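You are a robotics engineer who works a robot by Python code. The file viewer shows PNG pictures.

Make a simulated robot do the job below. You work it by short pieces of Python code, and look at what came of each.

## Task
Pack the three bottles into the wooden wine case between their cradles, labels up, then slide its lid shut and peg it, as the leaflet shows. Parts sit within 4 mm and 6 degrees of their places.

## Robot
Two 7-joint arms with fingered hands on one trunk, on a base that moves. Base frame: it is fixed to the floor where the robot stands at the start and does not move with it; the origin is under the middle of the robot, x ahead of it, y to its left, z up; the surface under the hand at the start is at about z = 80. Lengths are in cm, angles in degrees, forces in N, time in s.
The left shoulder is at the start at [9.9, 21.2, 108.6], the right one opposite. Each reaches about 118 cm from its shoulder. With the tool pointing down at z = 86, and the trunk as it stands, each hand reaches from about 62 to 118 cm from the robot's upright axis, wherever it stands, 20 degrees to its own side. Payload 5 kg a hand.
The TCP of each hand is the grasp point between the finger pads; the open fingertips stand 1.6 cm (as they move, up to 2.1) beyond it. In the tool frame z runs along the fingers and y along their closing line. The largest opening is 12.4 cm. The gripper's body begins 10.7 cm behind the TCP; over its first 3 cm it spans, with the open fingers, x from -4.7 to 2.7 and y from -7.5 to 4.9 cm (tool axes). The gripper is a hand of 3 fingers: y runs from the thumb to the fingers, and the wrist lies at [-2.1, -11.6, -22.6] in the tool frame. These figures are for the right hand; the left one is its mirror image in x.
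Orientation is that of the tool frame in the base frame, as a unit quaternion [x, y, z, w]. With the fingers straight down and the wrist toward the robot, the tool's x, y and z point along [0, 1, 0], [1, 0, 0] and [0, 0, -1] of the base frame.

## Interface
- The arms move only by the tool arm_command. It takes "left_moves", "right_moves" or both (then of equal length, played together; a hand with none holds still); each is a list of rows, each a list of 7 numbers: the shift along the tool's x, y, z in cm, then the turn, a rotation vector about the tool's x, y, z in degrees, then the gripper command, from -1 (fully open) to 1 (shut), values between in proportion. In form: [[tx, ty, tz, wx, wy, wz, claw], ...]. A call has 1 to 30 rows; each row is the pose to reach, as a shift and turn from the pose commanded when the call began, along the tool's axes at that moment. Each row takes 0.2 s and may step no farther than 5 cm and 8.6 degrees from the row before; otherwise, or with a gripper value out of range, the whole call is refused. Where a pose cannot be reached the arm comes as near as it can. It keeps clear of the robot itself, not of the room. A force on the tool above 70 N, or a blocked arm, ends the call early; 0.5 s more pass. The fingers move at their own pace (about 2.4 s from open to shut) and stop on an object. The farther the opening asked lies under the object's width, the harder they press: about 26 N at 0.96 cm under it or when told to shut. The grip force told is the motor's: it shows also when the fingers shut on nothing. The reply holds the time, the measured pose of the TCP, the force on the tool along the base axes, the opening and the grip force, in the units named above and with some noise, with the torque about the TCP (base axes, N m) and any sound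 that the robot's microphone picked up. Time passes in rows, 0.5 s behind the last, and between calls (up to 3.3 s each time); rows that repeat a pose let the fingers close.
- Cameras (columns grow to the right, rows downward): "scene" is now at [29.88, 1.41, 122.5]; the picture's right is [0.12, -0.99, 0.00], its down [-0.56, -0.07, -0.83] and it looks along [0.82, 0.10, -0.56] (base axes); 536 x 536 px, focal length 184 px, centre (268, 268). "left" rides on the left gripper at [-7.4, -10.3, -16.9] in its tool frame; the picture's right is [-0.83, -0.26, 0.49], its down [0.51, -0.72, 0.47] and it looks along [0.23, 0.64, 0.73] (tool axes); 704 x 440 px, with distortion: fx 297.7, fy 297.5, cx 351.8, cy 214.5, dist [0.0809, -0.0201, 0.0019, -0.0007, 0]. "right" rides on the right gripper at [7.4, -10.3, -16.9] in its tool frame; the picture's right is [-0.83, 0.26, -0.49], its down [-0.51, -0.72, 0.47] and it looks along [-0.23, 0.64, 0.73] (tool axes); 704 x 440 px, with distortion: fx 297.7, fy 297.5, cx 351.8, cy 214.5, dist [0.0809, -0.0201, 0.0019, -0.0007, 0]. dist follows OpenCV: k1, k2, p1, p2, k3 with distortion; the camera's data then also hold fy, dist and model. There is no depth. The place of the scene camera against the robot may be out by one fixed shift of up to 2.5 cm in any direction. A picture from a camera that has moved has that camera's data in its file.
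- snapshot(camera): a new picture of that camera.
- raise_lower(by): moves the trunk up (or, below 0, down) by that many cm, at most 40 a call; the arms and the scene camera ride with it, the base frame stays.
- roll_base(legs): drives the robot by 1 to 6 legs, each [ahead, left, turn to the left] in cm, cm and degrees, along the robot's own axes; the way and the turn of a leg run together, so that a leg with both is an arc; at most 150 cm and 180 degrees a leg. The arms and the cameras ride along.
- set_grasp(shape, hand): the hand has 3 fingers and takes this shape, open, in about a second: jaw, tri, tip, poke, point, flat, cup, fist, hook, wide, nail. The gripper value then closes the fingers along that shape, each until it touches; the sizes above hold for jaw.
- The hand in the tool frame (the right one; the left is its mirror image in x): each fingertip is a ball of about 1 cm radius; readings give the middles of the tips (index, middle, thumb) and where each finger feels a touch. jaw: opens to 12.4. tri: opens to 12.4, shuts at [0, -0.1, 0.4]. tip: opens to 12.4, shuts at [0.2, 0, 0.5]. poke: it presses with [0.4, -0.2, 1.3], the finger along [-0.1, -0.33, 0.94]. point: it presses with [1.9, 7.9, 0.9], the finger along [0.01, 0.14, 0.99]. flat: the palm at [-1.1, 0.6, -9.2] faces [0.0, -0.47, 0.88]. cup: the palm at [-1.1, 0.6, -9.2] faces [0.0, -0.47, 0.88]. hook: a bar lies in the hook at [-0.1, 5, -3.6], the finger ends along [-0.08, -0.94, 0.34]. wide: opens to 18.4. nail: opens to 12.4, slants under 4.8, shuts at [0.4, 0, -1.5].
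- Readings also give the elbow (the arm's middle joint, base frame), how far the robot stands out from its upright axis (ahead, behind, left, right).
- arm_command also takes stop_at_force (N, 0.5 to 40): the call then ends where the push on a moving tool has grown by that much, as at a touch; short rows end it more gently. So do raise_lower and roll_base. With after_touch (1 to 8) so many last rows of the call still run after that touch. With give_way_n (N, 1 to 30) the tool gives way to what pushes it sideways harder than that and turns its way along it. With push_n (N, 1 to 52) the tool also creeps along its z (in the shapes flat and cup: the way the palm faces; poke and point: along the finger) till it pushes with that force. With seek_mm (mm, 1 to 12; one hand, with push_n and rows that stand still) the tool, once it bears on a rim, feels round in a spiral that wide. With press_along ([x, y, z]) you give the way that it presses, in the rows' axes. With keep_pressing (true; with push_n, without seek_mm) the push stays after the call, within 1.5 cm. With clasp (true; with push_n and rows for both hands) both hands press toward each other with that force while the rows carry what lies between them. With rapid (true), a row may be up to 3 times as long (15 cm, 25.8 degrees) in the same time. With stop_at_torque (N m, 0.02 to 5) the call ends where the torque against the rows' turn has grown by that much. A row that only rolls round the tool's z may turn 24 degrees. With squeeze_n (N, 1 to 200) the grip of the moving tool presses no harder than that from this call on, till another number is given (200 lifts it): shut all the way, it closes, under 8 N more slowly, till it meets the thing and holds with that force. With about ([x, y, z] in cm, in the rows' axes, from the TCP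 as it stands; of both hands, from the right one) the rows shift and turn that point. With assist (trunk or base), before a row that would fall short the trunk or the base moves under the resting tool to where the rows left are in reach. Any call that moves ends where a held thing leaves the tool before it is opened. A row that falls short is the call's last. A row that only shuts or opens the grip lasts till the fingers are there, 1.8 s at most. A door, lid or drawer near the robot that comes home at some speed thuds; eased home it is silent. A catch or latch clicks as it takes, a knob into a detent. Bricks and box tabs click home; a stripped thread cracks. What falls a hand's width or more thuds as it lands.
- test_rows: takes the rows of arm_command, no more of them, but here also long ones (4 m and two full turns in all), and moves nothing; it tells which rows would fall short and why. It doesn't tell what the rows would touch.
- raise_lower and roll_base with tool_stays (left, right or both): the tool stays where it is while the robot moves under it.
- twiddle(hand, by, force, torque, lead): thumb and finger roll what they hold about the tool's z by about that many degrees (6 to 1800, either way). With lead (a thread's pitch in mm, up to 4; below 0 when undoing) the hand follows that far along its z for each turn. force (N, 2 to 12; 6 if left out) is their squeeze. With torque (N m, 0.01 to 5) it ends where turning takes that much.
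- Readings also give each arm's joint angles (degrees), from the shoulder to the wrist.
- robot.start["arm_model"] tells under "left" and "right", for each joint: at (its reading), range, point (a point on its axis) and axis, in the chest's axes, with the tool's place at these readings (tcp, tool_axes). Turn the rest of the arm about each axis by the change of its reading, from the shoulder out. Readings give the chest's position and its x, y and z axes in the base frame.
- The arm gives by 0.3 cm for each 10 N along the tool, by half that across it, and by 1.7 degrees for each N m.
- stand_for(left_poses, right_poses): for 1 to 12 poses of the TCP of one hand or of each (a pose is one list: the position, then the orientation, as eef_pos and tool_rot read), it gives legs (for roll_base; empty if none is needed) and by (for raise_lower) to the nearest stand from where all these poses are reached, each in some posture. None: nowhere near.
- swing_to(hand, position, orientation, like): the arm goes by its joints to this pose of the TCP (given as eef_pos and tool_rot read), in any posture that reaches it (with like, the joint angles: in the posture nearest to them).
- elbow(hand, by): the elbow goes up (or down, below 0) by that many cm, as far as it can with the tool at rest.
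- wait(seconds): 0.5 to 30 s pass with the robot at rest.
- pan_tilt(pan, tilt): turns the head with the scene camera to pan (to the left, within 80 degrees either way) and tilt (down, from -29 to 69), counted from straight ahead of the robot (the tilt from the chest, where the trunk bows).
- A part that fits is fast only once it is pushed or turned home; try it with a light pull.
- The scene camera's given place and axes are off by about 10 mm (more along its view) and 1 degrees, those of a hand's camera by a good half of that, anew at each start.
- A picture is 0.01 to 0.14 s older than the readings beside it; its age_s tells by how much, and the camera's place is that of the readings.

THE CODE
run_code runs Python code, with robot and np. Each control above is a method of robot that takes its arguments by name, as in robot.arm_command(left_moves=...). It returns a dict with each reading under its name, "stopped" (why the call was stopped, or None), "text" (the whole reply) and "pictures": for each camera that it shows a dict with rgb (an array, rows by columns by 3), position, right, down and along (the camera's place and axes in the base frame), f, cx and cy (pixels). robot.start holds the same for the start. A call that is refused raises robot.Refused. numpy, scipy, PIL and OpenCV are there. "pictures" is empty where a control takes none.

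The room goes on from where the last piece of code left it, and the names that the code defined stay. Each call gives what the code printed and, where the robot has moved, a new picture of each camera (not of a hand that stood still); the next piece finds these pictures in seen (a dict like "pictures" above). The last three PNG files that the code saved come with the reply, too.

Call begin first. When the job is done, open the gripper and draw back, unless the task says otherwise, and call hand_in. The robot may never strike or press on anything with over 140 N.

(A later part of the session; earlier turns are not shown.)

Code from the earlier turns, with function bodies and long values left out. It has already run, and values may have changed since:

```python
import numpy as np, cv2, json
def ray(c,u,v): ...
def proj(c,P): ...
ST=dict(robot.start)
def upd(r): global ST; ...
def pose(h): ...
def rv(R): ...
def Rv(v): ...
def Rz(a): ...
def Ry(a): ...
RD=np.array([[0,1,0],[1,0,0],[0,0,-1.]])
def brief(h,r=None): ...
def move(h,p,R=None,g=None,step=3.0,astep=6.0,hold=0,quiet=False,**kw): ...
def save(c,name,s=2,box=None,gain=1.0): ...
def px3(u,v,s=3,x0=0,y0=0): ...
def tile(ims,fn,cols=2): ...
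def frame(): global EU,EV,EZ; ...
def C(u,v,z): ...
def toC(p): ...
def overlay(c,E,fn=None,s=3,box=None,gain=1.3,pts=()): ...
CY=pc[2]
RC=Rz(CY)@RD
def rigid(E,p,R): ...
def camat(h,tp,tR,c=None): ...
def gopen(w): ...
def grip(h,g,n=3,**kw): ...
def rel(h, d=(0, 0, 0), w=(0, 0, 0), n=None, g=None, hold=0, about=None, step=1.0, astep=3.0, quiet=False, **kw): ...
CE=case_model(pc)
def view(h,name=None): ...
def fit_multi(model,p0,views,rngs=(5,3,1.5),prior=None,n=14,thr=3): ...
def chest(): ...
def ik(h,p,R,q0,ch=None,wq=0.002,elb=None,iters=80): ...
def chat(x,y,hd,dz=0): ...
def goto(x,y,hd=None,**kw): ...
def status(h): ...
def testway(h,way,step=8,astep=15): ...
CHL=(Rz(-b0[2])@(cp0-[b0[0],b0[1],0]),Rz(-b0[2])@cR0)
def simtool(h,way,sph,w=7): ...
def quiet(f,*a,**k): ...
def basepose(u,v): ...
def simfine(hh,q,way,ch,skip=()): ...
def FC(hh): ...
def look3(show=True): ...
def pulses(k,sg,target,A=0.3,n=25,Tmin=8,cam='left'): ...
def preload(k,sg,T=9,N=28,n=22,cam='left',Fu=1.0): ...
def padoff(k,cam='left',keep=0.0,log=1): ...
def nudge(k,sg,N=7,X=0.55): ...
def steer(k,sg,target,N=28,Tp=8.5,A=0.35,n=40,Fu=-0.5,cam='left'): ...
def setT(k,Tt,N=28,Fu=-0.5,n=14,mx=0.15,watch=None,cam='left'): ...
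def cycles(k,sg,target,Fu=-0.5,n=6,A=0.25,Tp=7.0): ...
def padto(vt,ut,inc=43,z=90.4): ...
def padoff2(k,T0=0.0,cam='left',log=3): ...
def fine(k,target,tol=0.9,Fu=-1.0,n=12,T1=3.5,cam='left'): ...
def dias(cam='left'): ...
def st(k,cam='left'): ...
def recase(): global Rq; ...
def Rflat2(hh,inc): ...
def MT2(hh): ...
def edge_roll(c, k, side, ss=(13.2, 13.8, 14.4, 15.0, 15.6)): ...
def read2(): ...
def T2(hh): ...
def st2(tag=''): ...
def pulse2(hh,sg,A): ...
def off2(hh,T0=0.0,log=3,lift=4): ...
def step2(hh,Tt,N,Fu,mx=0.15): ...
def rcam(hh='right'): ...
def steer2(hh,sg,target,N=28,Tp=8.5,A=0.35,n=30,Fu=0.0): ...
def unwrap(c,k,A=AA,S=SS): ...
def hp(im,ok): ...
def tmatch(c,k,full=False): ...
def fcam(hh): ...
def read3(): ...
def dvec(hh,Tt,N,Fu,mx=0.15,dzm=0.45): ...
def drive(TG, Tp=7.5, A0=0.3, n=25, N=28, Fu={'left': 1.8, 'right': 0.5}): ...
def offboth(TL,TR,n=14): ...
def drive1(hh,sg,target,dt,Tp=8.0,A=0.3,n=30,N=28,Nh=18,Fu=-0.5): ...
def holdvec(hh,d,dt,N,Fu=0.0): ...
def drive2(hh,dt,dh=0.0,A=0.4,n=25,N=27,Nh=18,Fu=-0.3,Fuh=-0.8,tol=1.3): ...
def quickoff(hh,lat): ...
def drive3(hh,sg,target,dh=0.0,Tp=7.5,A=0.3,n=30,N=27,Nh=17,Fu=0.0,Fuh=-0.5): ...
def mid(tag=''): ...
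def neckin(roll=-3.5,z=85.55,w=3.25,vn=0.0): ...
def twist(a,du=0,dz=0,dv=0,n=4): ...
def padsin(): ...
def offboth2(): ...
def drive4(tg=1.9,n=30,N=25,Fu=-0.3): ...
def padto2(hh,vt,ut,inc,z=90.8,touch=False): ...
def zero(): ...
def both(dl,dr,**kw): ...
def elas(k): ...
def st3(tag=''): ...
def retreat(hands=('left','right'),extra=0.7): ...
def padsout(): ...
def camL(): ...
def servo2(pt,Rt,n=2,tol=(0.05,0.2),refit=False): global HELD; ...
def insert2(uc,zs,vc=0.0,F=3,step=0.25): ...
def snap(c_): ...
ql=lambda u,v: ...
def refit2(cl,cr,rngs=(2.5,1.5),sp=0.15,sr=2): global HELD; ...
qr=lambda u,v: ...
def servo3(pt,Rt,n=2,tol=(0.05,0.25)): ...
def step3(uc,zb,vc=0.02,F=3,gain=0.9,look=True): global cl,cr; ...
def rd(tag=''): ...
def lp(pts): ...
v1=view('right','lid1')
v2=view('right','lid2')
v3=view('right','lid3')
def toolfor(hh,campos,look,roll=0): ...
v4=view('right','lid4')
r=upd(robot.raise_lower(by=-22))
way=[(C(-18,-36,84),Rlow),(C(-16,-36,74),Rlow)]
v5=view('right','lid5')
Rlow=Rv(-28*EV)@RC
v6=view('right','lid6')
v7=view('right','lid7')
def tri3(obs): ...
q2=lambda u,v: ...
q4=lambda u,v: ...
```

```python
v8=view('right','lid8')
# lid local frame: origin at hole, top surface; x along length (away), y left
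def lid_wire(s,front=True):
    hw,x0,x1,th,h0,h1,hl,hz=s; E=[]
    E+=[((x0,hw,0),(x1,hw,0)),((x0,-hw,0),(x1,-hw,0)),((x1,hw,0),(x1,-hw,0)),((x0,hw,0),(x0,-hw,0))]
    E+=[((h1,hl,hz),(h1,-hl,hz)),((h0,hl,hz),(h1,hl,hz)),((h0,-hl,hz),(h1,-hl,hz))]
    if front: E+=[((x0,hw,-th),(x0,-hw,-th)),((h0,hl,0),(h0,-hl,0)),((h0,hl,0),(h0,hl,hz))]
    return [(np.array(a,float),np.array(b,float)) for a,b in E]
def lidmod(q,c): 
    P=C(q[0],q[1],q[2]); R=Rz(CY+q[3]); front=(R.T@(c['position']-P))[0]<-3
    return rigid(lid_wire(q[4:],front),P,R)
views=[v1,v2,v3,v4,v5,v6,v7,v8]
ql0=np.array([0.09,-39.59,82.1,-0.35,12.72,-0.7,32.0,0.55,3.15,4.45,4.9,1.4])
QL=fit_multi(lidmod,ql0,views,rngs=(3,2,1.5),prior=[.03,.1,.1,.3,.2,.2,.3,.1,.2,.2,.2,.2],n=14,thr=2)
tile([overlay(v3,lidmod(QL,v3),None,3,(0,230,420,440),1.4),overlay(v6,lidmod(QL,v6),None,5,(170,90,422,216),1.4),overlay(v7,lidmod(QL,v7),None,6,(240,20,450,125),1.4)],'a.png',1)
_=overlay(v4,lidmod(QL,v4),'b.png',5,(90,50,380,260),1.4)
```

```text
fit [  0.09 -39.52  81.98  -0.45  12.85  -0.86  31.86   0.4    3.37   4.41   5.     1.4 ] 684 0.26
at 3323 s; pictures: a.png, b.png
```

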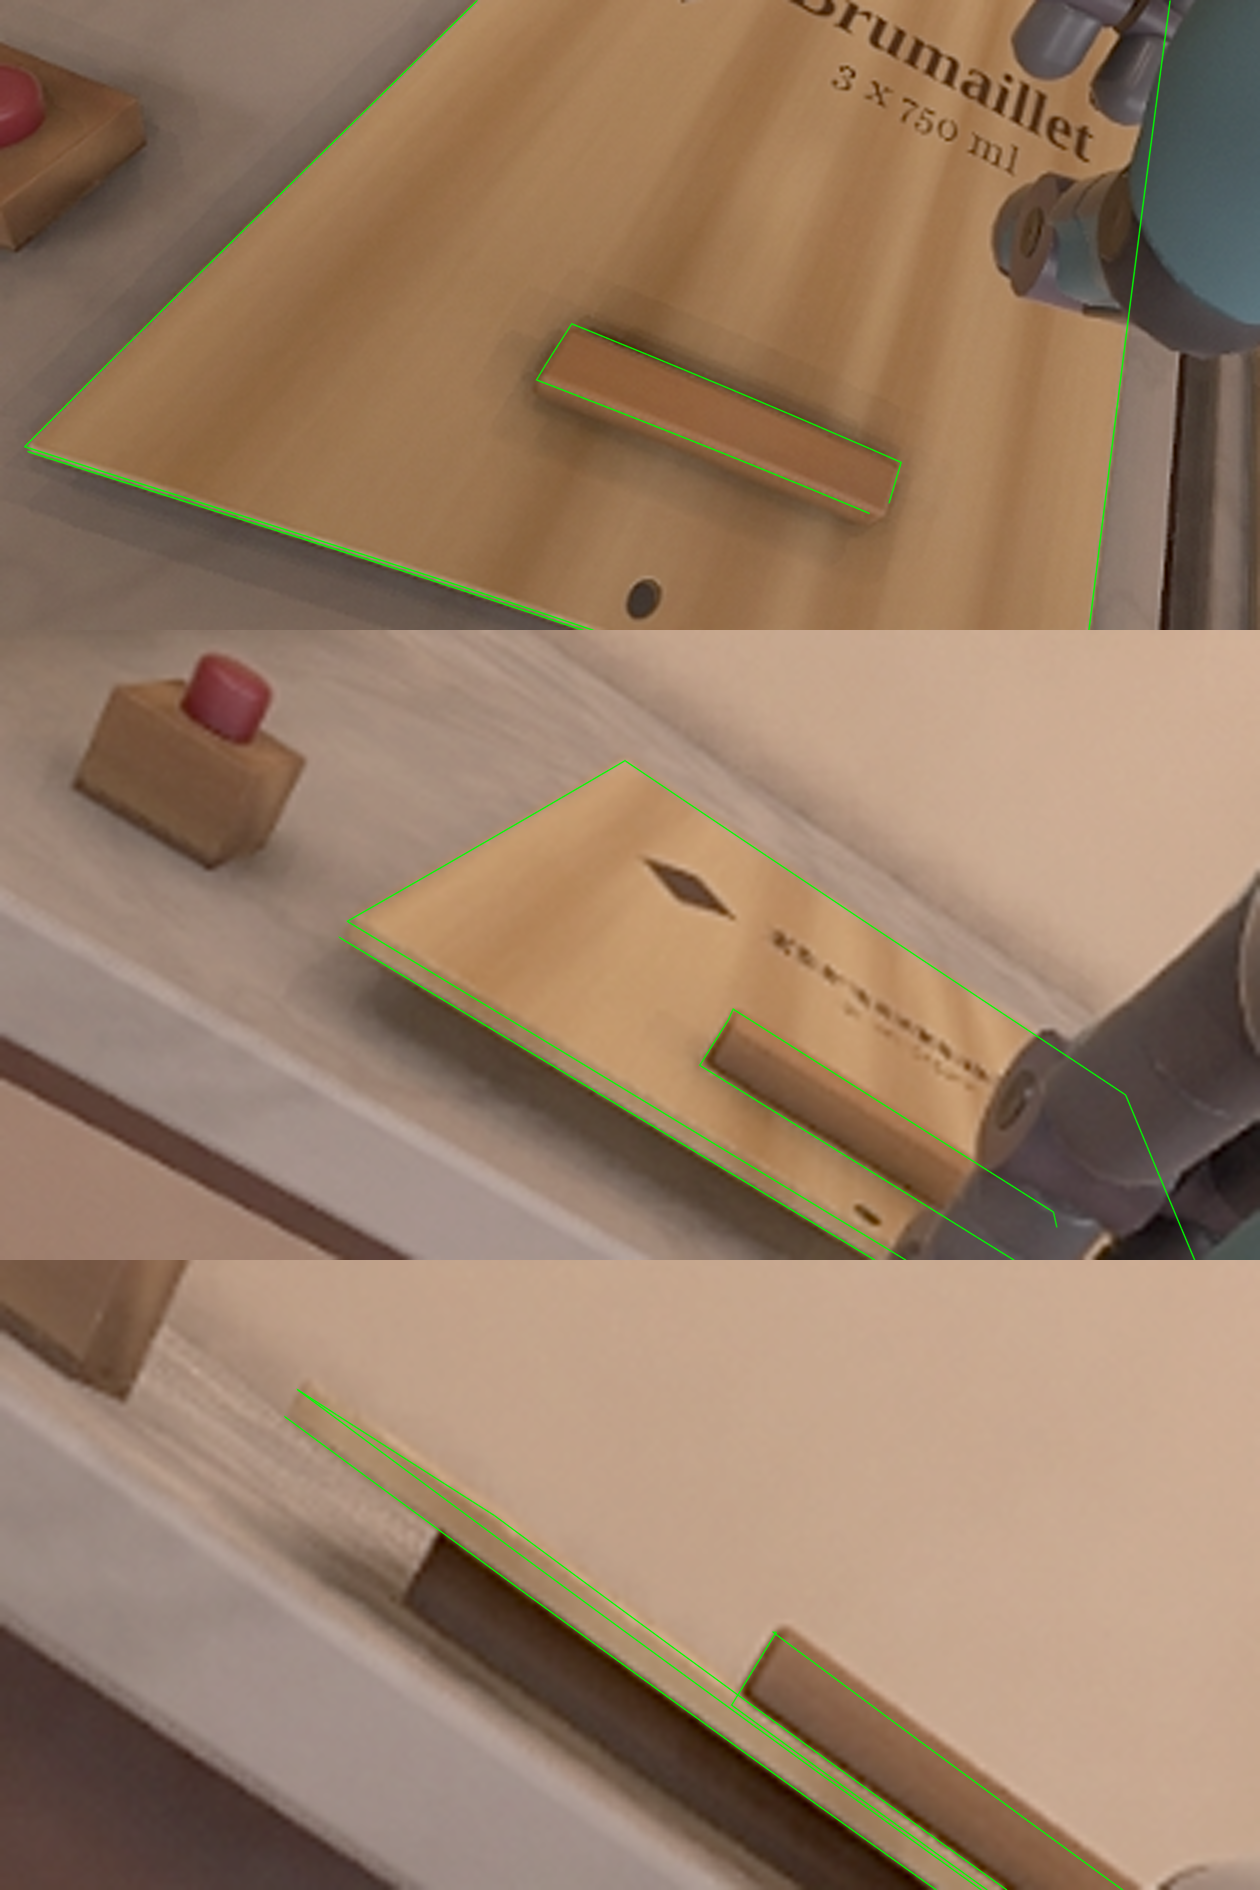

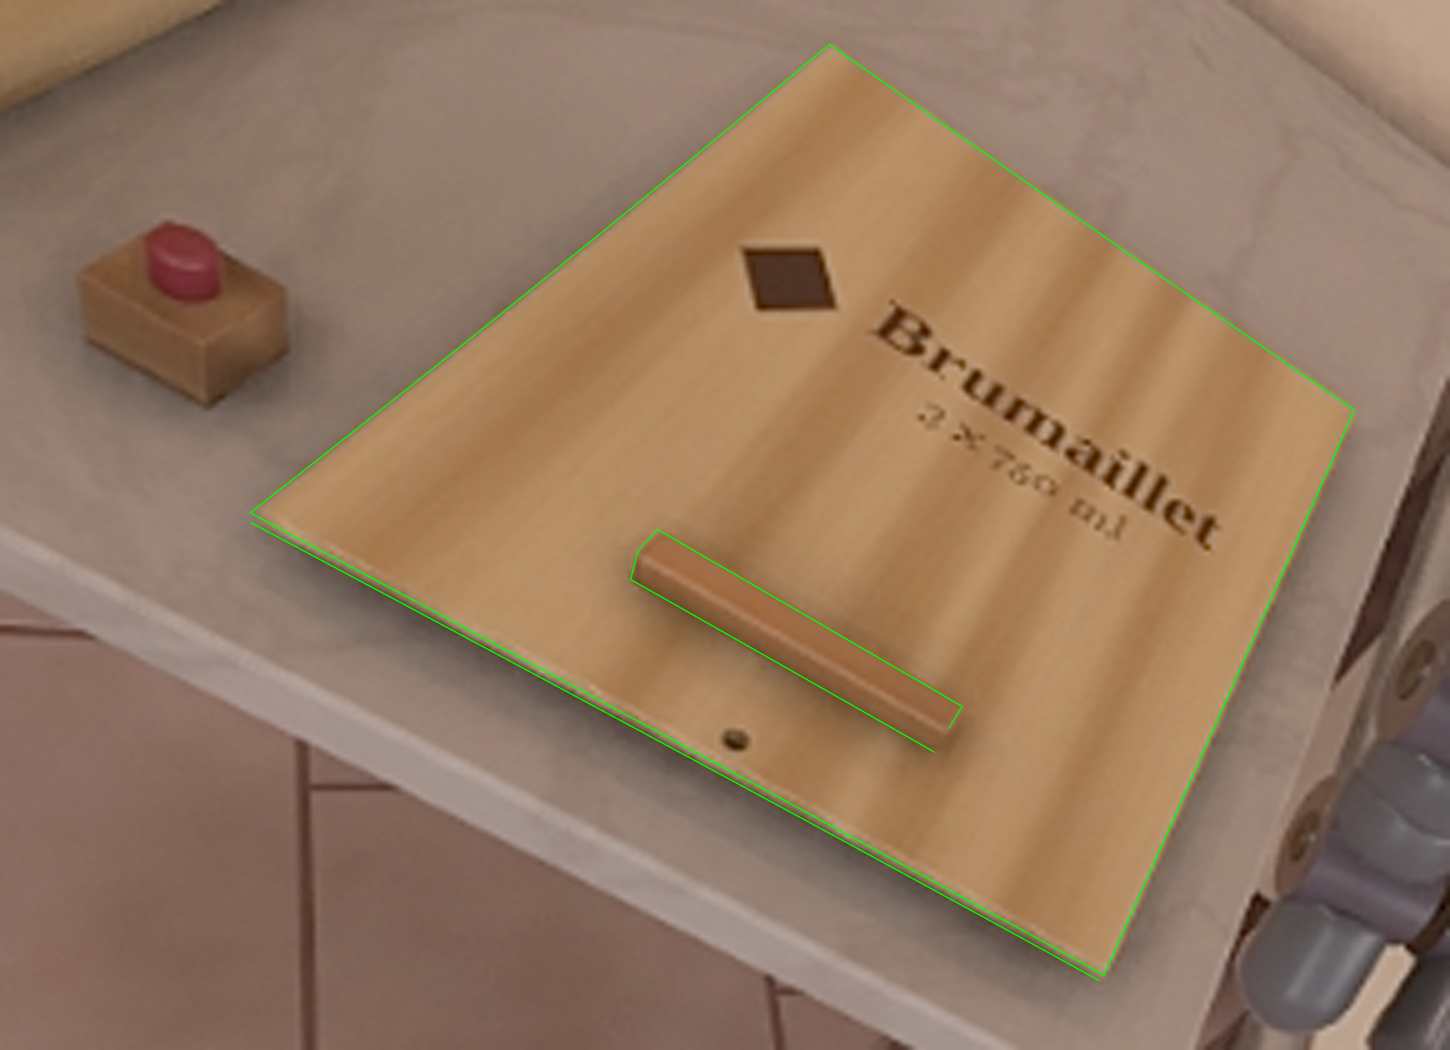

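```python
LS=np.array([12.8,-0.8,31.9,0.5,3.25,4.42,5.0,1.45]); WL=lid_wire(LS)
PL0=C(0.06,-39.55,82.06); RL0=Rz(CY-0.45)
# tool pose in lid frame
RgL=Ry(-10)@RD
mid_=np.array([(-0.8-0.75+4.42+0.75)/2,0,(0.97-0.22)/2]); pgL=mid_-RgL@np.array([0,-0.03,0.46]); print(pgL)
def lidtool(P,R): return P+R@pgL,R@RgL
pg,Rg=lidtool(PL0,RL0); ps,Rs=lidtool(C(-34.5,0,90.5),Rz(CY)); pe,Re=lidtool(C(0,0,90.33),Rz(CY))
way=[(pg+8*EZ,Rg),(pg,Rg),(pg+4*EZ,Rg),(pg+12*EZ-20*EU,Rg),(ps+4*EZ,Rs),(ps,Rs),(pe,Re)]
print(CHL,chest(),ST['robot x, y, heading'])
ch0=chest()
for du,dv,dz in [(-10,3,12),(-10,-5,12),(-10,3,0)]:
    ch=(ch0[0]+du*EU+dv*EV+dz*EZ,ch0[1]); print(du,dv,dz); simfine('right',np.array(ST['right_joint angles']),way,ch)
```

```text
[1.76 0.   0.83]
(array([  1.64,   0.05, 134.96]), array([[ 0.97,  0.  ,  0.26],
       [-0.  ,  1.  , -0.  ],
       [-0.26,  0.  ,  0.97]])) (array([-15.56, -15.29, 113.41]), array([[ 0.82, -0.15,  0.56],
       [ 0.13,  0.99,  0.09],
       [-0.56, -0.  ,  0.83]])) [-23.08, -16.6, 8.7]
-10 3 12
     [ 86.  44. -49.  92.  35. -64.  39.] maxstep 5 minq6 64 margin 8 (np.float64(21.02), 'lidh')
     [ 81.  42. -50.  88.  31. -57.  41.] maxstep 5 minq6 57 margin 8 (np.float64(14.17), 'lidh')
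     [ 84.  43. -50.  90.  33. -61.  40.] maxstep 5 minq6 57 margin 8 (np.float64(17.5), 'lidh')
     [ 75.  62. -45. 125.  35. -73.  55.] maxstep 5 minq6 57 margin 8 (np.float64(36.04), 'lid')
     [ 108.   19.  -88.  129.   29. -109.   99.] maxstep 8 minq6 57 margin 4 (np.float64(37.59), 'table')
     [ 107.   19.  -93.  128.   26. -106.  101.] maxstep 8 minq6 57 margin 4 (np.float64(37.33), 'table')
     [113.  14. -90.  80.  35. -70.  77.] maxstep 8 minq6 57 margin 4 (np.float64(14.84), 'caseF')
-10 -5 12
     [ 88.  38. -51.  93.  30. -68.  45.] maxstep 5 minq6 68 margin 8 (np.float64(21.02), 'lidh')
     [ 83.  37. -53.  89.  26. -62.  46.] maxstep 5 minq6 62 margin 8 (np.float64(14.17), 'lidh')
     [ 85.  38. -52.  91.  28. -65.  45.] maxstep 5 minq6 62 margin 8 (np.float64(17.5), 'lidh')
     [ 79.  53. -49. 126.  30. -82.  58.] maxstep 5 minq6 62 margin 8 (np.float64(36.04), 'lid')
     [ 110.    8.  -91.  121.   31. -110.  102.] maxstep 8 minq6 62 margin 4 (np.float64(37.38), 'table')
     [ 110.    9.  -95.  120.   29. -106.  105.] maxstep 8 minq6 62 margin 4 (np.float64(37.09), 'table')
     [115.   5. -92.  72.  36. -70.  79.] maxstep 8 minq6 62 margin 4 (np.float64(14.84), 'caseF')
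-10 3 0
     [ 94.  44. -47.  94.  41. -73.  37.] maxstep 5 minq6 73 margin 8 (np.float64(21.02), 'lidh')
     [ 89.  44. -48.  93.  37. -67.  39.] maxstep 5 minq6 67 margin 8 (np.float64(14.17), 'lidh')
     [ 91.  45. -48.  94.  39. -70.  38.] maxstep 5 minq6 67 margin 8 (np.float64(17.5), 'lidh')
     [ 87.  62. -42. 126.  46. -82.  52.] maxstep 5 minq6 67 margin 8 (np.float64(36.04), 'lid')
     [ 124.   18.  -85.  130.   48. -109.  103.] maxstep 8 minq6 67 margin 4 (np.float64(37.22), 'table')
     [ 125.   18.  -91.  131.   45. -105.  107.] maxstep 8 minq6 67 margin 4 (np.float64(37.18), 'table')
     [126.  15. -93.  82.  46. -72.  76.] maxstep 8 minq6 67 margin 4 (np.float64(14.84), 'caseF')
at 3323 s; pictures: none, as the robot has not moved
```

```python
q0=np.array([88,70,-85,110,40,-50,55.])
for u_,v_ in [(-82,-8),(-85,2),(-88,8)]:
    print(u_,v_); ch=chat(*basepose(u_,v_),8.7); qq,e,m,pts=ik('right',*way[0],q0,ch,iters=60); simfine('right',qq,way,ch)
```

```text
-82 -8
     [ 80.  53. -83.  90.  35. -45.  59.] maxstep 0 minq6 45 margin 54 (np.float64(21.02), 'lidh')
     [ 74.  50. -83.  84.  29. -40.  62.] maxstep 2 minq6 40 margin 54 (np.float64(14.17), 'lidh')
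     [ 77.  51. -83.  87.  32. -42.  60.] maxstep 2 minq6 40 margin 54 (np.float64(17.5), 'lidh')
     [ 73.  72. -80. 123.  25. -55.  72.] maxstep 5 minq6 40 margin 21 (np.float64(36.04), 'lid')
     [  70.   24.  -87.  131.    9. -107.   90.] maxstep 5 minq6 40 margin 8 (np.float64(39.96), 'table')
     [  68.   25.  -90.  128.    6. -103.   91.] maxstep 5 minq6 40 margin 8 (np.float64(40.16), 'table')
     [ 79.  17. -81.  82.  21. -69.  73.] maxstep 5 minq6 40 margin 8 (np.float64(14.84), 'caseF')
-85 2
     [ 82.  55. -83.  80.  47. -36.  45.] maxstep 0 minq6 36 margin 63 (np.float64(21.02), 'lidh')
     [ 76.  51. -84.  73.  42. -30.  48.] maxstep 2 minq6 30 margin 63 (np.float64(14.17), 'lidh')
     [ 79.  53. -83.  77.  44. -33.  47.] maxstep 2 minq6 30 margin 63 (np.float64(17.5), 'lidh')
     [ 74.  77. -79. 114.  33. -43.  62.] maxstep 6 minq6 30 margin 30 (np.float64(36.04), 'lid')
     [ 69.  39. -83. 135.  11. -97.  86.] maxstep 6 minq6 30 margin 9 (np.float64(43.5), 'caseF')
     [ 67.  39. -86. 132.   7. -94.  87.] maxstep 6 minq6 30 margin 9 (np.float64(41.83), 'caseF')
     [ 79.  25. -79.  83.  24. -63.  68.] maxstep 6 minq6 30 margin 9 (np.float64(14.84), 'caseF')
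-88 8
     [ 83.  54. -84.  69.  59. -31.  31.] maxstep 0 minq6 31 margin 62 (np.float64(21.02), 'lidh')
     [ 78.  49. -85.  62.  58. -24.  32.] maxstep 3 minq6 24 margin 60 (np.float64(14.17), 'lidh')
     [ 81.  52. -84.  66.  58. -28.  32.] maxstep 3 minq6 24 margin 60 (np.float64(17.5), 'lidh')
     [ 75.  77. -80. 105.  42. -37.  52.] maxstep 6 minq6 24 margin 39 (np.float64(36.04), 'lid')
     [ 69.  47. -81. 134.  14. -88.  83.] maxstep 6 minq6 24 margin 10 (np.float64(43.5), 'caseF')
     [ 67.  47. -83. 132.  10. -85.  84.] maxstep 6 minq6 24 margin 10 (np.float64(41.83), 'caseF')
     [ 79.  29. -78.  79.  28. -58.  63.] maxstep 6 minq6 24 margin 10 (np.float64(14.84), 'caseF')
at 3323 s; pictures: none, as the robot has not moved
```

```python
move('left',C(-8,14,98),RC,quiet=True)
r=upd(robot.raise_lower(by=22)); print(r['stopped'],ST['chest position'])
goto(*basepose(-88,-4),8.7); print(toC(pose('left')[0]),toC(pose('right')[0]))
pLo=C(3,24,104)
simfine('left',np.array(ST['left_joint angles']),[(pLo,RC)],chest()); simfine('right',np.array(ST['right_joint angles']),way,chest())
move('left',pLo,RC,hold=2); status('left')
move('right',pg+8*EZ,Rg,g=gopen(7.0),hold=4); status('right'); print(ST['right_fingertips'])
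cr=view('right'); cl=camL()
tp_=[cr['tp']+cr['tR']@np.array(a) for a in ST['right_fingertips']]
overlay(cr,rigid(WL,PL0,RL0),'a.png',3,(0,60,560,440),1.4,pts=tp_); _=overlay(cl,CE,'b.png',2,None,1.4); print(dias('left'))
```

```text
None [-22.04, -16.37, 135.56]
base [-32.21, -6.94, 8.9] None
[-15.58  24.7  120.01] [-23.56 -29.41 114.04]
     [ 71.  33. -42.  75.  40. -73.  25.] maxstep 5 minq6 73 margin 21 (np.float64(28.97), 'caseL')
     [ 57.  38. -39.  75.  34. -52.  24.] maxstep 5 minq6 52 margin 16 (np.float64(21.02), 'lidh')
     [ 54.  36. -40.  69.  32. -44.  24.] maxstep 5 minq6 44 margin 16 (np.float64(14.17), 'lidh')
     [ 55.  37. -39.  72.  33. -48.  24.] maxstep 5 minq6 44 margin 16 (np.float64(17.5), 'lidh')
     [ 37.  57. -31. 112.  31. -60.  42.] maxstep 6 minq6 44 margin 16 (np.float64(36.04), 'lid')
     [ 42.  21. -56. 127.  -4. -99.  58.] maxstep 6 minq6 44 margin 16 (np.float64(43.5), 'caseF')
     [ 40.  22. -57. 124.  -6. -95.  59.] maxstep 6 minq6 44 margin 16 (np.float64(41.83), 'caseF')
     [ 63.  10. -50.  72.   9. -66.  47.] maxstep 6 minq6 44 margin 16 (np.float64(14.84), 'caseF')
left t 3332.6 p [ 53.26  34.64 104.01] F [0.1, 0.1, 0.4] T [0.0, -0.04, -0.01] open 2.52 gf 0.0 stop: None
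   err [-0.15  0.22  0.01] [ 0.01 -0.16 -0.01]
left q [70.1, 32.0, -39.4, 74.9, 38.4, -74.6, 23.3] elbow [-0.03, 43.42, 114.32] arm clr (np.float64(29.08), 'caseL', 8)
right t 3336.1 p [ 61.96 -28.57  90.74] F [-0.1, -0.5, 0.0] T [-0.04, 0.02, 0.01] open 6.7 gf 0.1 stop: None
   err [ 0.12  0.03 -0.15] [-0.    0.32 -0.09]
right q [56.3, 37.6, -36.9, 75.2, 33.5, -52.6, 23.4] elbow [6.65, -50.38, 108.41] arm clr (np.float64(20.99), 'lidh', 8)
[[1.16, 4.42, 0.41], [-1.22, 4.42, 0.48], [0.07, -4.61, 0.31]]
[-6.7 10.4  9.8]
at 3336 s; pictures: scene, right, left, a.png, b.png
```

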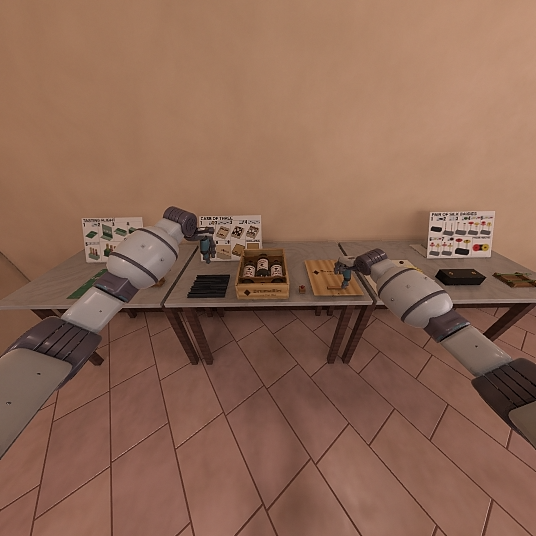

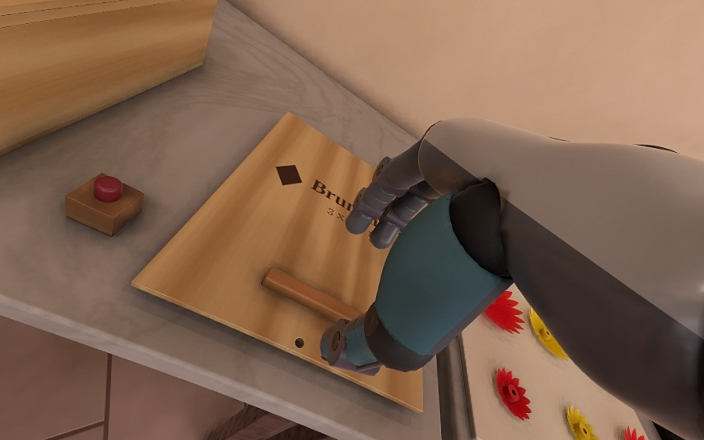

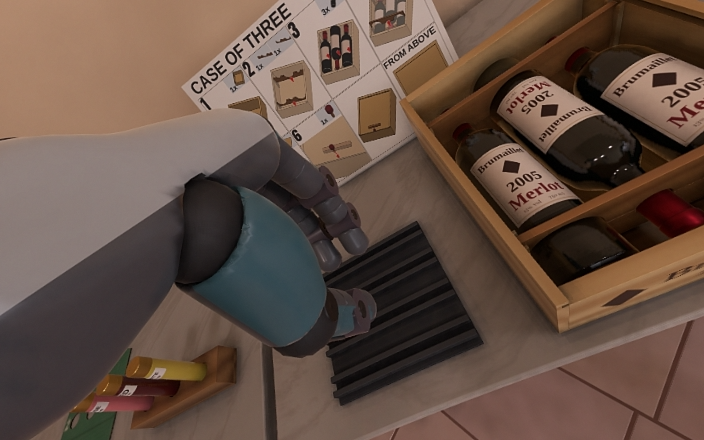

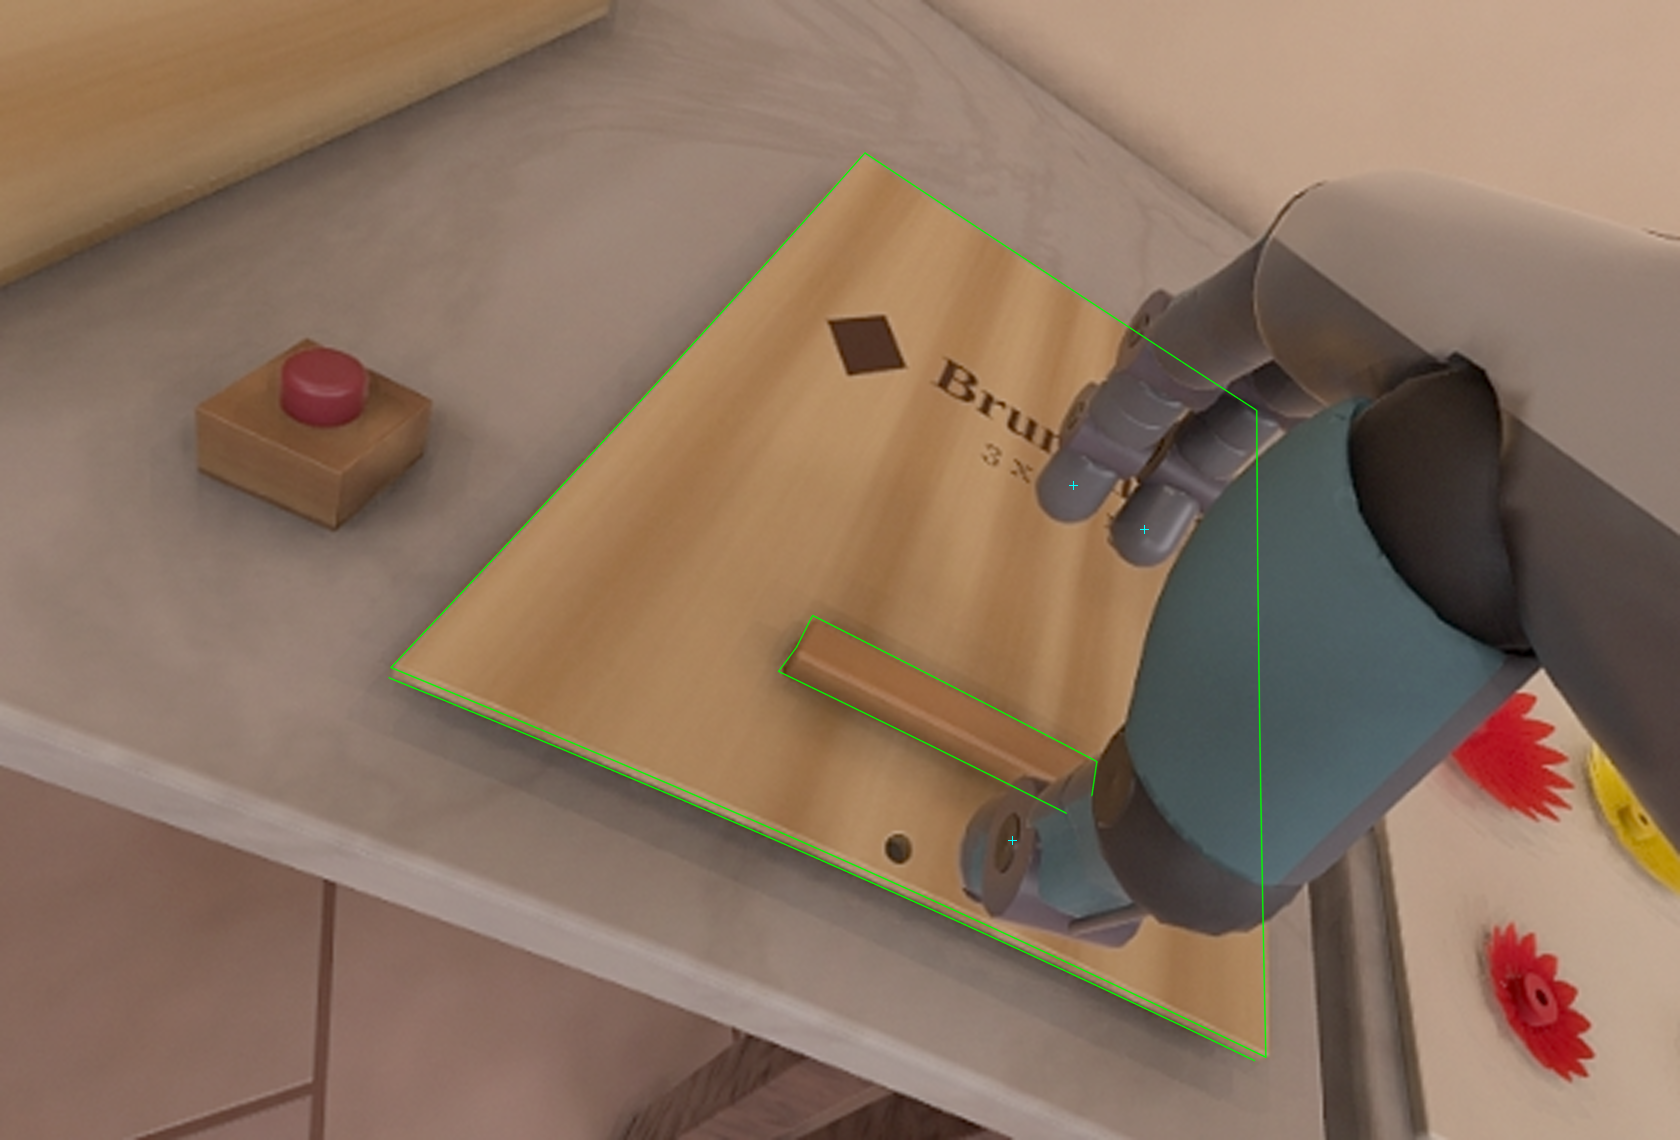

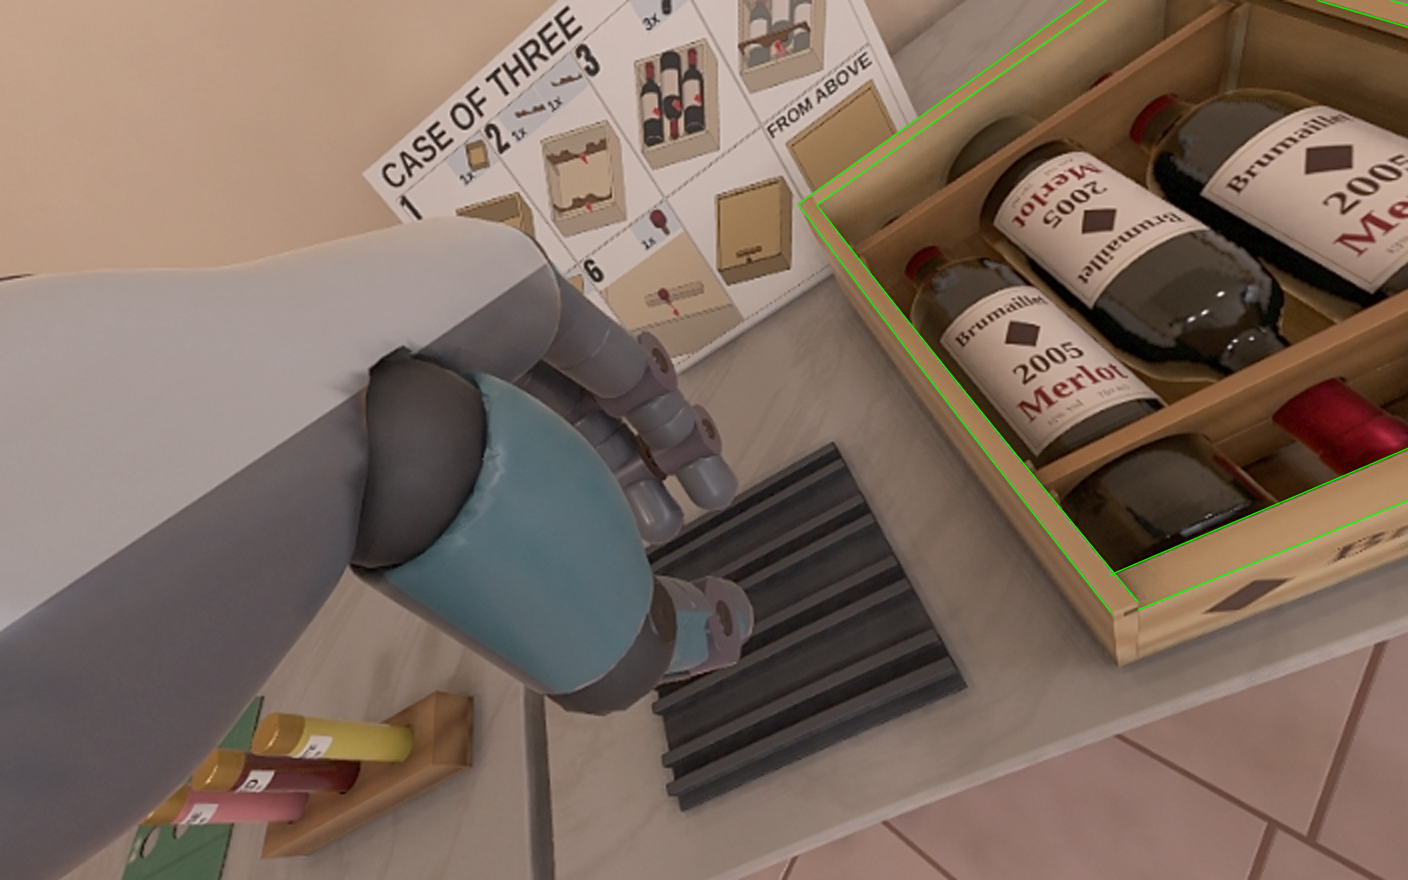

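```python
def lidloc(P,PL=None,RLd=None): return (RL0 if RLd is None else RLd).T@(P-(PL0 if PL is None else PL))
def tipsL(): 
    p,Rt=pose('right'); return np.array([lidloc(p+Rt@np.array(a)) for a in ST['right_fingertips']])
grip('right',gopen(6.6),3)
r=move('right',pg+2.2*EZ,Rg,step=1.5,hold=2); print(tipsL())
r=move('right',pg-0.6*EZ,Rg,step=0.2,hold=2,stop_at_force=2.5); r=upd(robot.wait(seconds=0.5)); print(tipsL(),r.get('right_touch'),FC('right'))
cr=view('right'); _=overlay(cr,rigid(WL,PL0,RL0),'a.png',4,(150,150,500,440),1.4)
```

```text
right t 3338.4 p [ 61.83 -28.57  85.03] F [-0.6, 0.2, 0.0] T [0.01, 0.0, -0.02] open 6.65 gf 0.0 stop: None
   err [-0.01  0.03 -0.06] [-0.04 -0.25 -0.18]
[[ 6.04  1.16  3.29]
 [ 6.08 -1.21  3.24]
 [-2.48  0.09  1.82]]
right t 3341.5 p [ 61.88 -28.51  83.06] F [0.1, -0.2, 1.0] T [-0.02, -0.06, -0.03] open 6.63 gf 0.0 stop: stopped in row 13 (right hand): the force on the tool changed by as much as was asked; the commanded pose now lies on the row's line, as far along as the tool got
   err [0.04 0.09 0.77] [ 0.05 -0.33 -0.17]
[[ 6.09  1.22  1.33]
 [ 6.14 -1.15  1.27]
 [-2.42  0.14 -0.16]] [None, [-1.81, 4.02, 1.55], None] [-0.69  0.15  1.23]
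at 3342 s; pictures: scene, right, a.png
```

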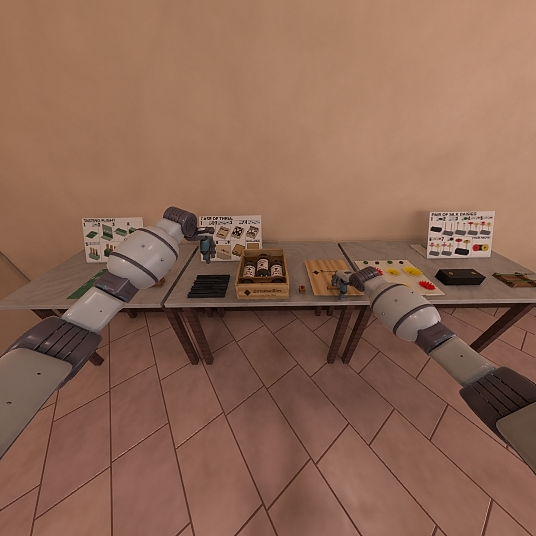

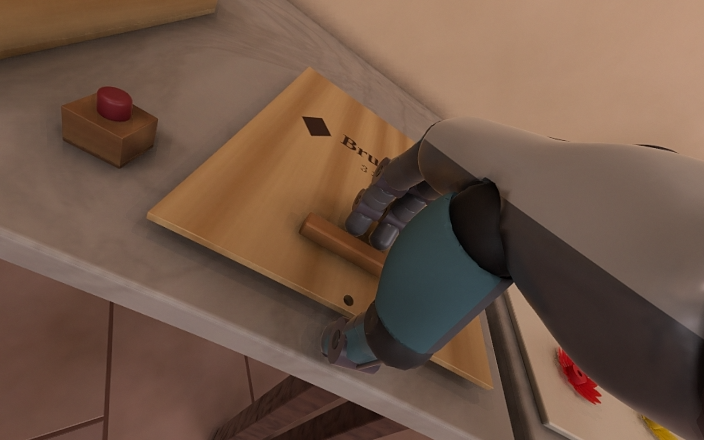

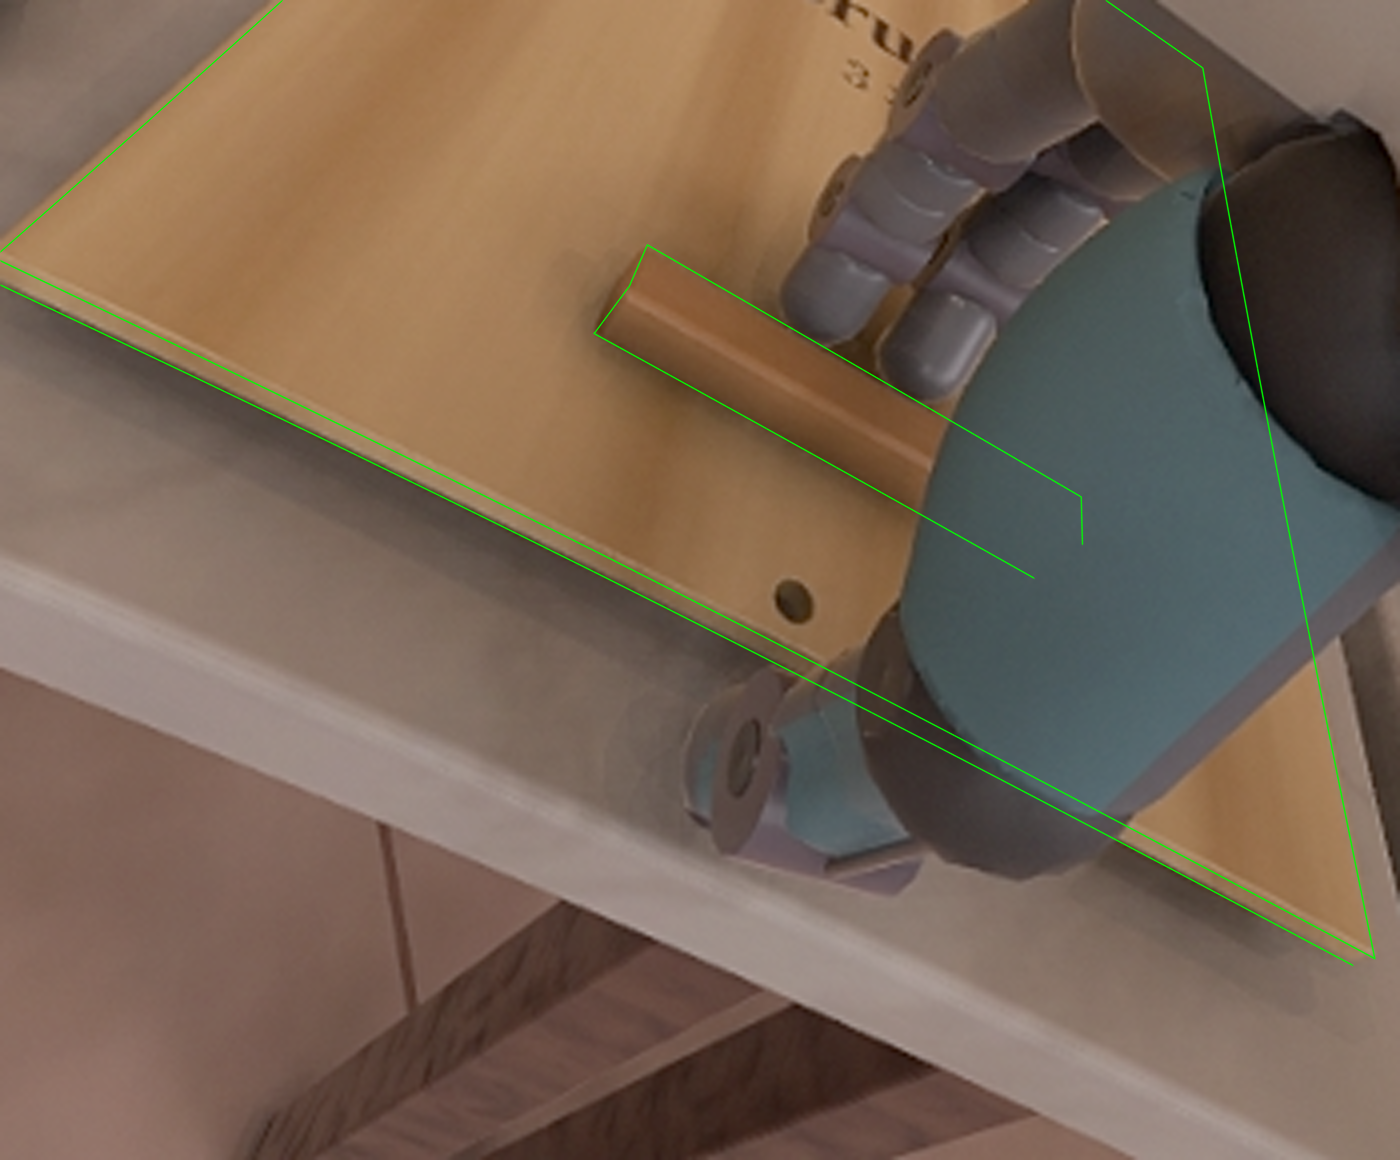

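```python
p,Rt=pose('right'); fp=p+Rt@np.array([0,4.4,0.45])
r=rel('right',0.2*EZ-0.08*EV,-2.2*EV,about=fp,n=2,hold=3); print(tipsL(),FC('right'))
r=grip('right',1,6,squeeze_n=20); brief('right',r); print(tipsL(),FC('right'))
p,Rt=pose('right'); print([None if a is None else lidloc(p+Rt@np.array(a)) for a in r.get('right_touch',[])])
cr=view('right'); _=overlay(cr,rigid(WL,PL0,RL0),'a.png',3,(100,40,560,440),1.4)
```

```text
right t 3343.1 p [ 61.89 -28.85  83.1 ] F [0.6, 0.0, 0.2] T [-0.03, -0.04, 0.0] open 6.67 gf 0.0 stop: None
[[ 6.03  0.91  1.51]
 [ 5.99 -1.46  1.49]
 [-2.42 -0.23 -0.26]] [-0.03  0.01 -0.03]
right t 3345.1 p [ 61.87 -28.86  83.08] F [-1.0, 0.4, 0.7] T [-0.02, 0.06, 0.01] open 4.76 gf 20.3 stop: None
[[ 5.1   1.12  1.18]
 [ 5.06 -1.55  1.34]
 [-1.65 -0.27 -0.02]] [ 0.17 -0.06  0.07]
[array([4.48, 1.07, 1.09]), array([ 4.46, -1.52,  1.2 ]), array([-0.84, -0.25, -0.04])]
at 3345 s; pictures: scene, right, a.png
```

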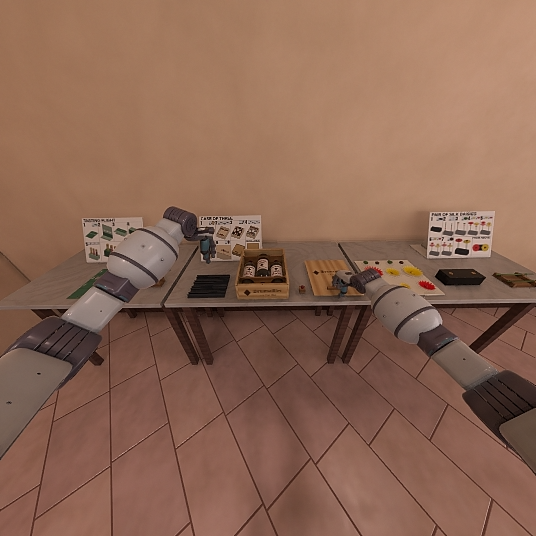

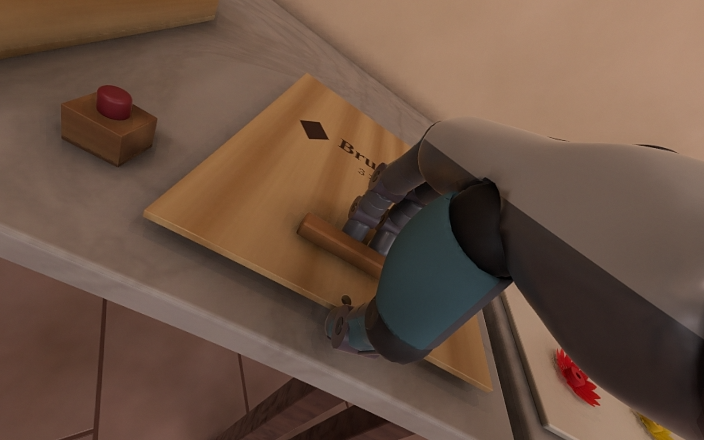

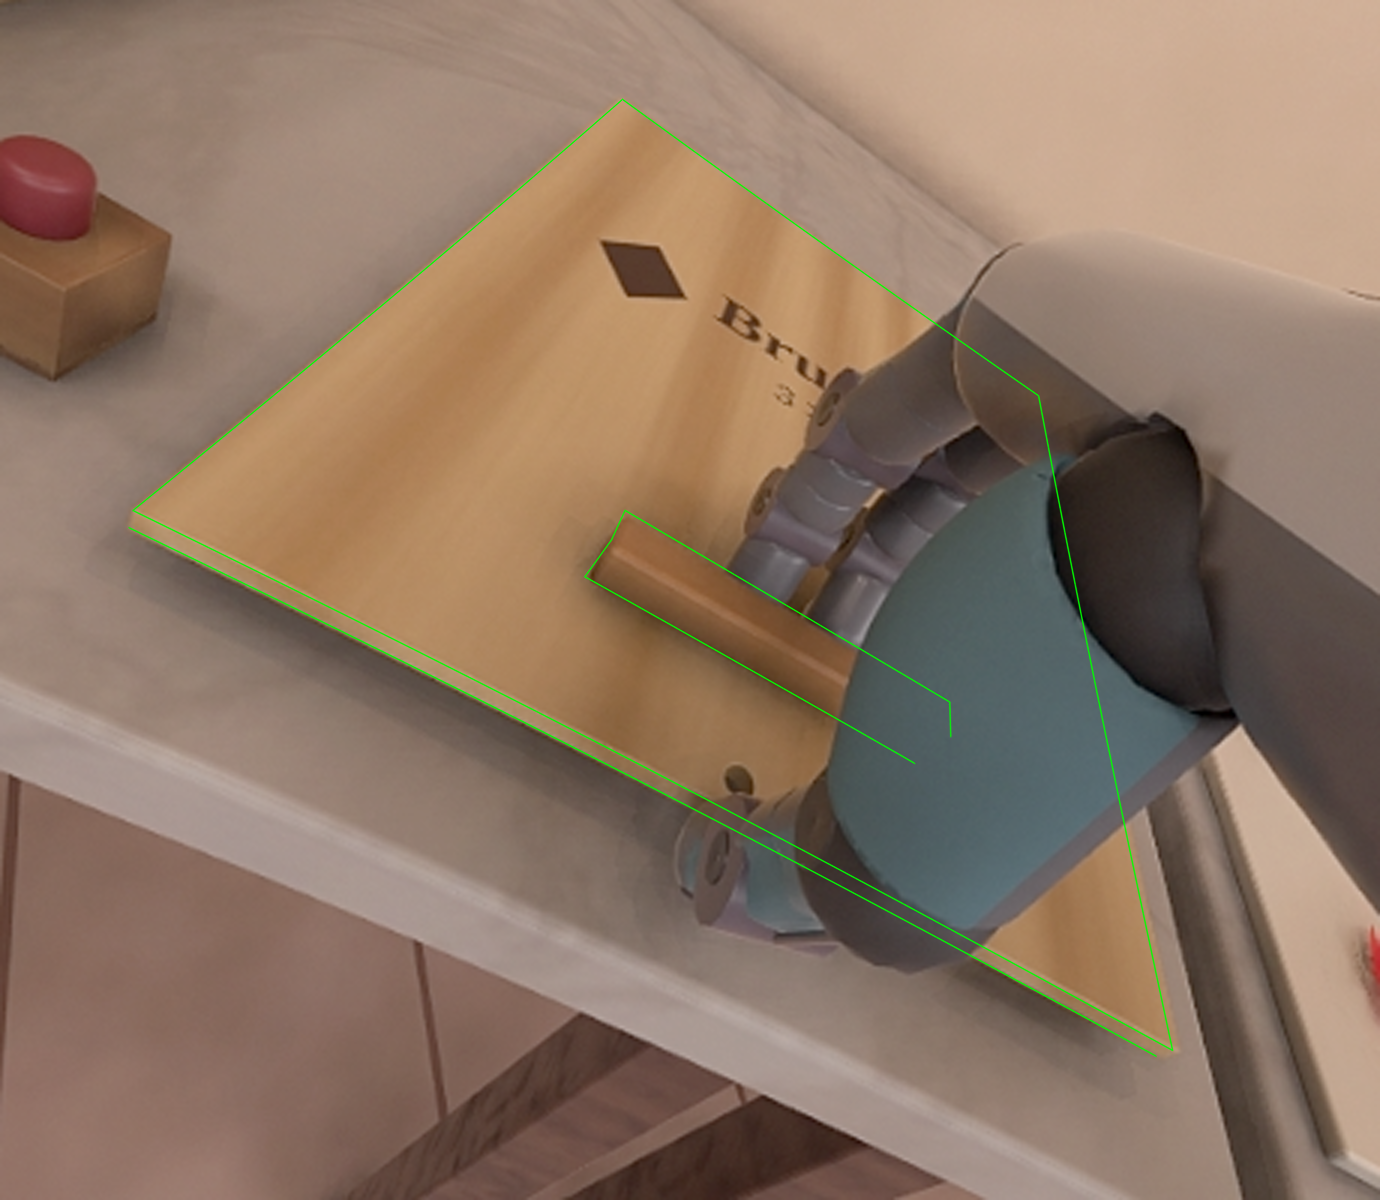

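```python
mRl=np.full((440,704),255,np.uint8)
cv2.fillPoly(mRl,[np.array([[704,130],[470,108],[425,112],[405,145],[368,160],[338,215],[338,240],[365,262],[360,290],[322,300],[317,335],[335,362],[405,370],[450,345],[515,285],[600,400],[660,440],[704,440]])],0)
DIA=[(np.array(a,float),np.array(b,float)) for a,b in []]
def lidfit(c,P,R,rngs=(4,2.5,1.5),sp=0.15,sr=2,say=True):
    c=dict(c); c['mask']=mRl
    mod=lambda q,c_: rigid(WL,P+q[:3],Rv(q[3:])@R)
    q=quiet(fit_multi,mod,np.zeros(6),[c],rngs=rngs,prior=[sp]*3+[sr]*3,n=20,thr=2)
    return P+q[:3],Rv(q[3:])@R
def lidstate(tag='',c=None,**kw):
    global LH
    c=c or view('right'); P,R=lidfit(c,c['tp']+c['tR']@LH['p'],c['tR']@LH['R'],**kw); LH=dict(p=c['tR'].T@(P-c['tp']),R=c['tR'].T@R)
    print(tag,'hole',toC(P),'rot',rv(Rz(CY).T@R),'| in hand',LH['p'],rv(LH['R']@LH0['R'].T),'F',FC('right'),'op',ST['right_opening']); return c,P,R
LH=dict(p=cr['tR'].T@(PL0-cr['tp']),R=cr['tR'].T@RL0); LH0=LH
c,P,R=lidstate('rest'); LH0=LH
for i in range(3):
    r=rel('right',0.4*EZ,n=2,hold=3,quiet=True); c,P,R=lidstate('up')
for i in range(2):
    upd(robot.wait(seconds=3)); c,P,R=lidstate('wait')
print(ST['right_ft_torque'],ST['right_fingertips'],ST['right_touch'])
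_=overlay(c,rigid(WL,P,R),'a.png',3,(100,40,560,440),1.4)
```

```text
rest hole [  0.08 -39.53  82.  ] rot [ 0.01 -0.16 -0.35] | in hand [ 0.22 -1.93  0.72] [-0.16  0.03 -0.09] F [ 0.17 -0.06  0.07] op 4.76
up hole [  0.03 -39.52  82.41] rot [ 0.12  0.73 -0.41] | in hand [ 0.2  -1.93  0.68] [ 0.59  0.02 -0.07] F [-0.1   0.33 -2.05] op 4.75
up hole [  0.1  -39.53  82.65] rot [ 0.12  1.33 -0.44] | in hand [ 0.19 -1.93  0.65] [ 1.13  0.06 -0.01] F [-0.02  0.11 -2.71] op 4.75
up hole [  0.01 -39.52  83.33] rot [ 0.03  0.98 -0.52] | in hand [ 0.19 -1.93  0.65] [ 1.25  0.03 -0.  ] F [-0.12 -0.   -2.1 ] op 4.75
wait hole [  0.01 -39.51  83.29] rot [ 0.02  0.98 -0.53] | in hand [ 0.2  -1.92  0.66] [1.24 0.02 0.  ] F [ 0.05  0.   -2.3 ] op 4.75
wait hole [ -0.03 -39.58  83.25] rot [-0.04  0.32  0.04] | in hand [ 0.14 -1.97  0.68] [ 0.59  0.08 -0.56] F [ 0.03 -0.11 -2.34] op 4.76
[-0.06, 0.33, 0.0] [[1.22, 3.32, 0.49], [-1.17, 3.26, 0.4], [-0.06, -3.55, 0.34]] [[1.18, 2.66, 0.3], [-1.23, 2.63, 0.27], [-0.06, -2.8, 0.47]]
at 3354 s; pictures: scene, right, a.png
```

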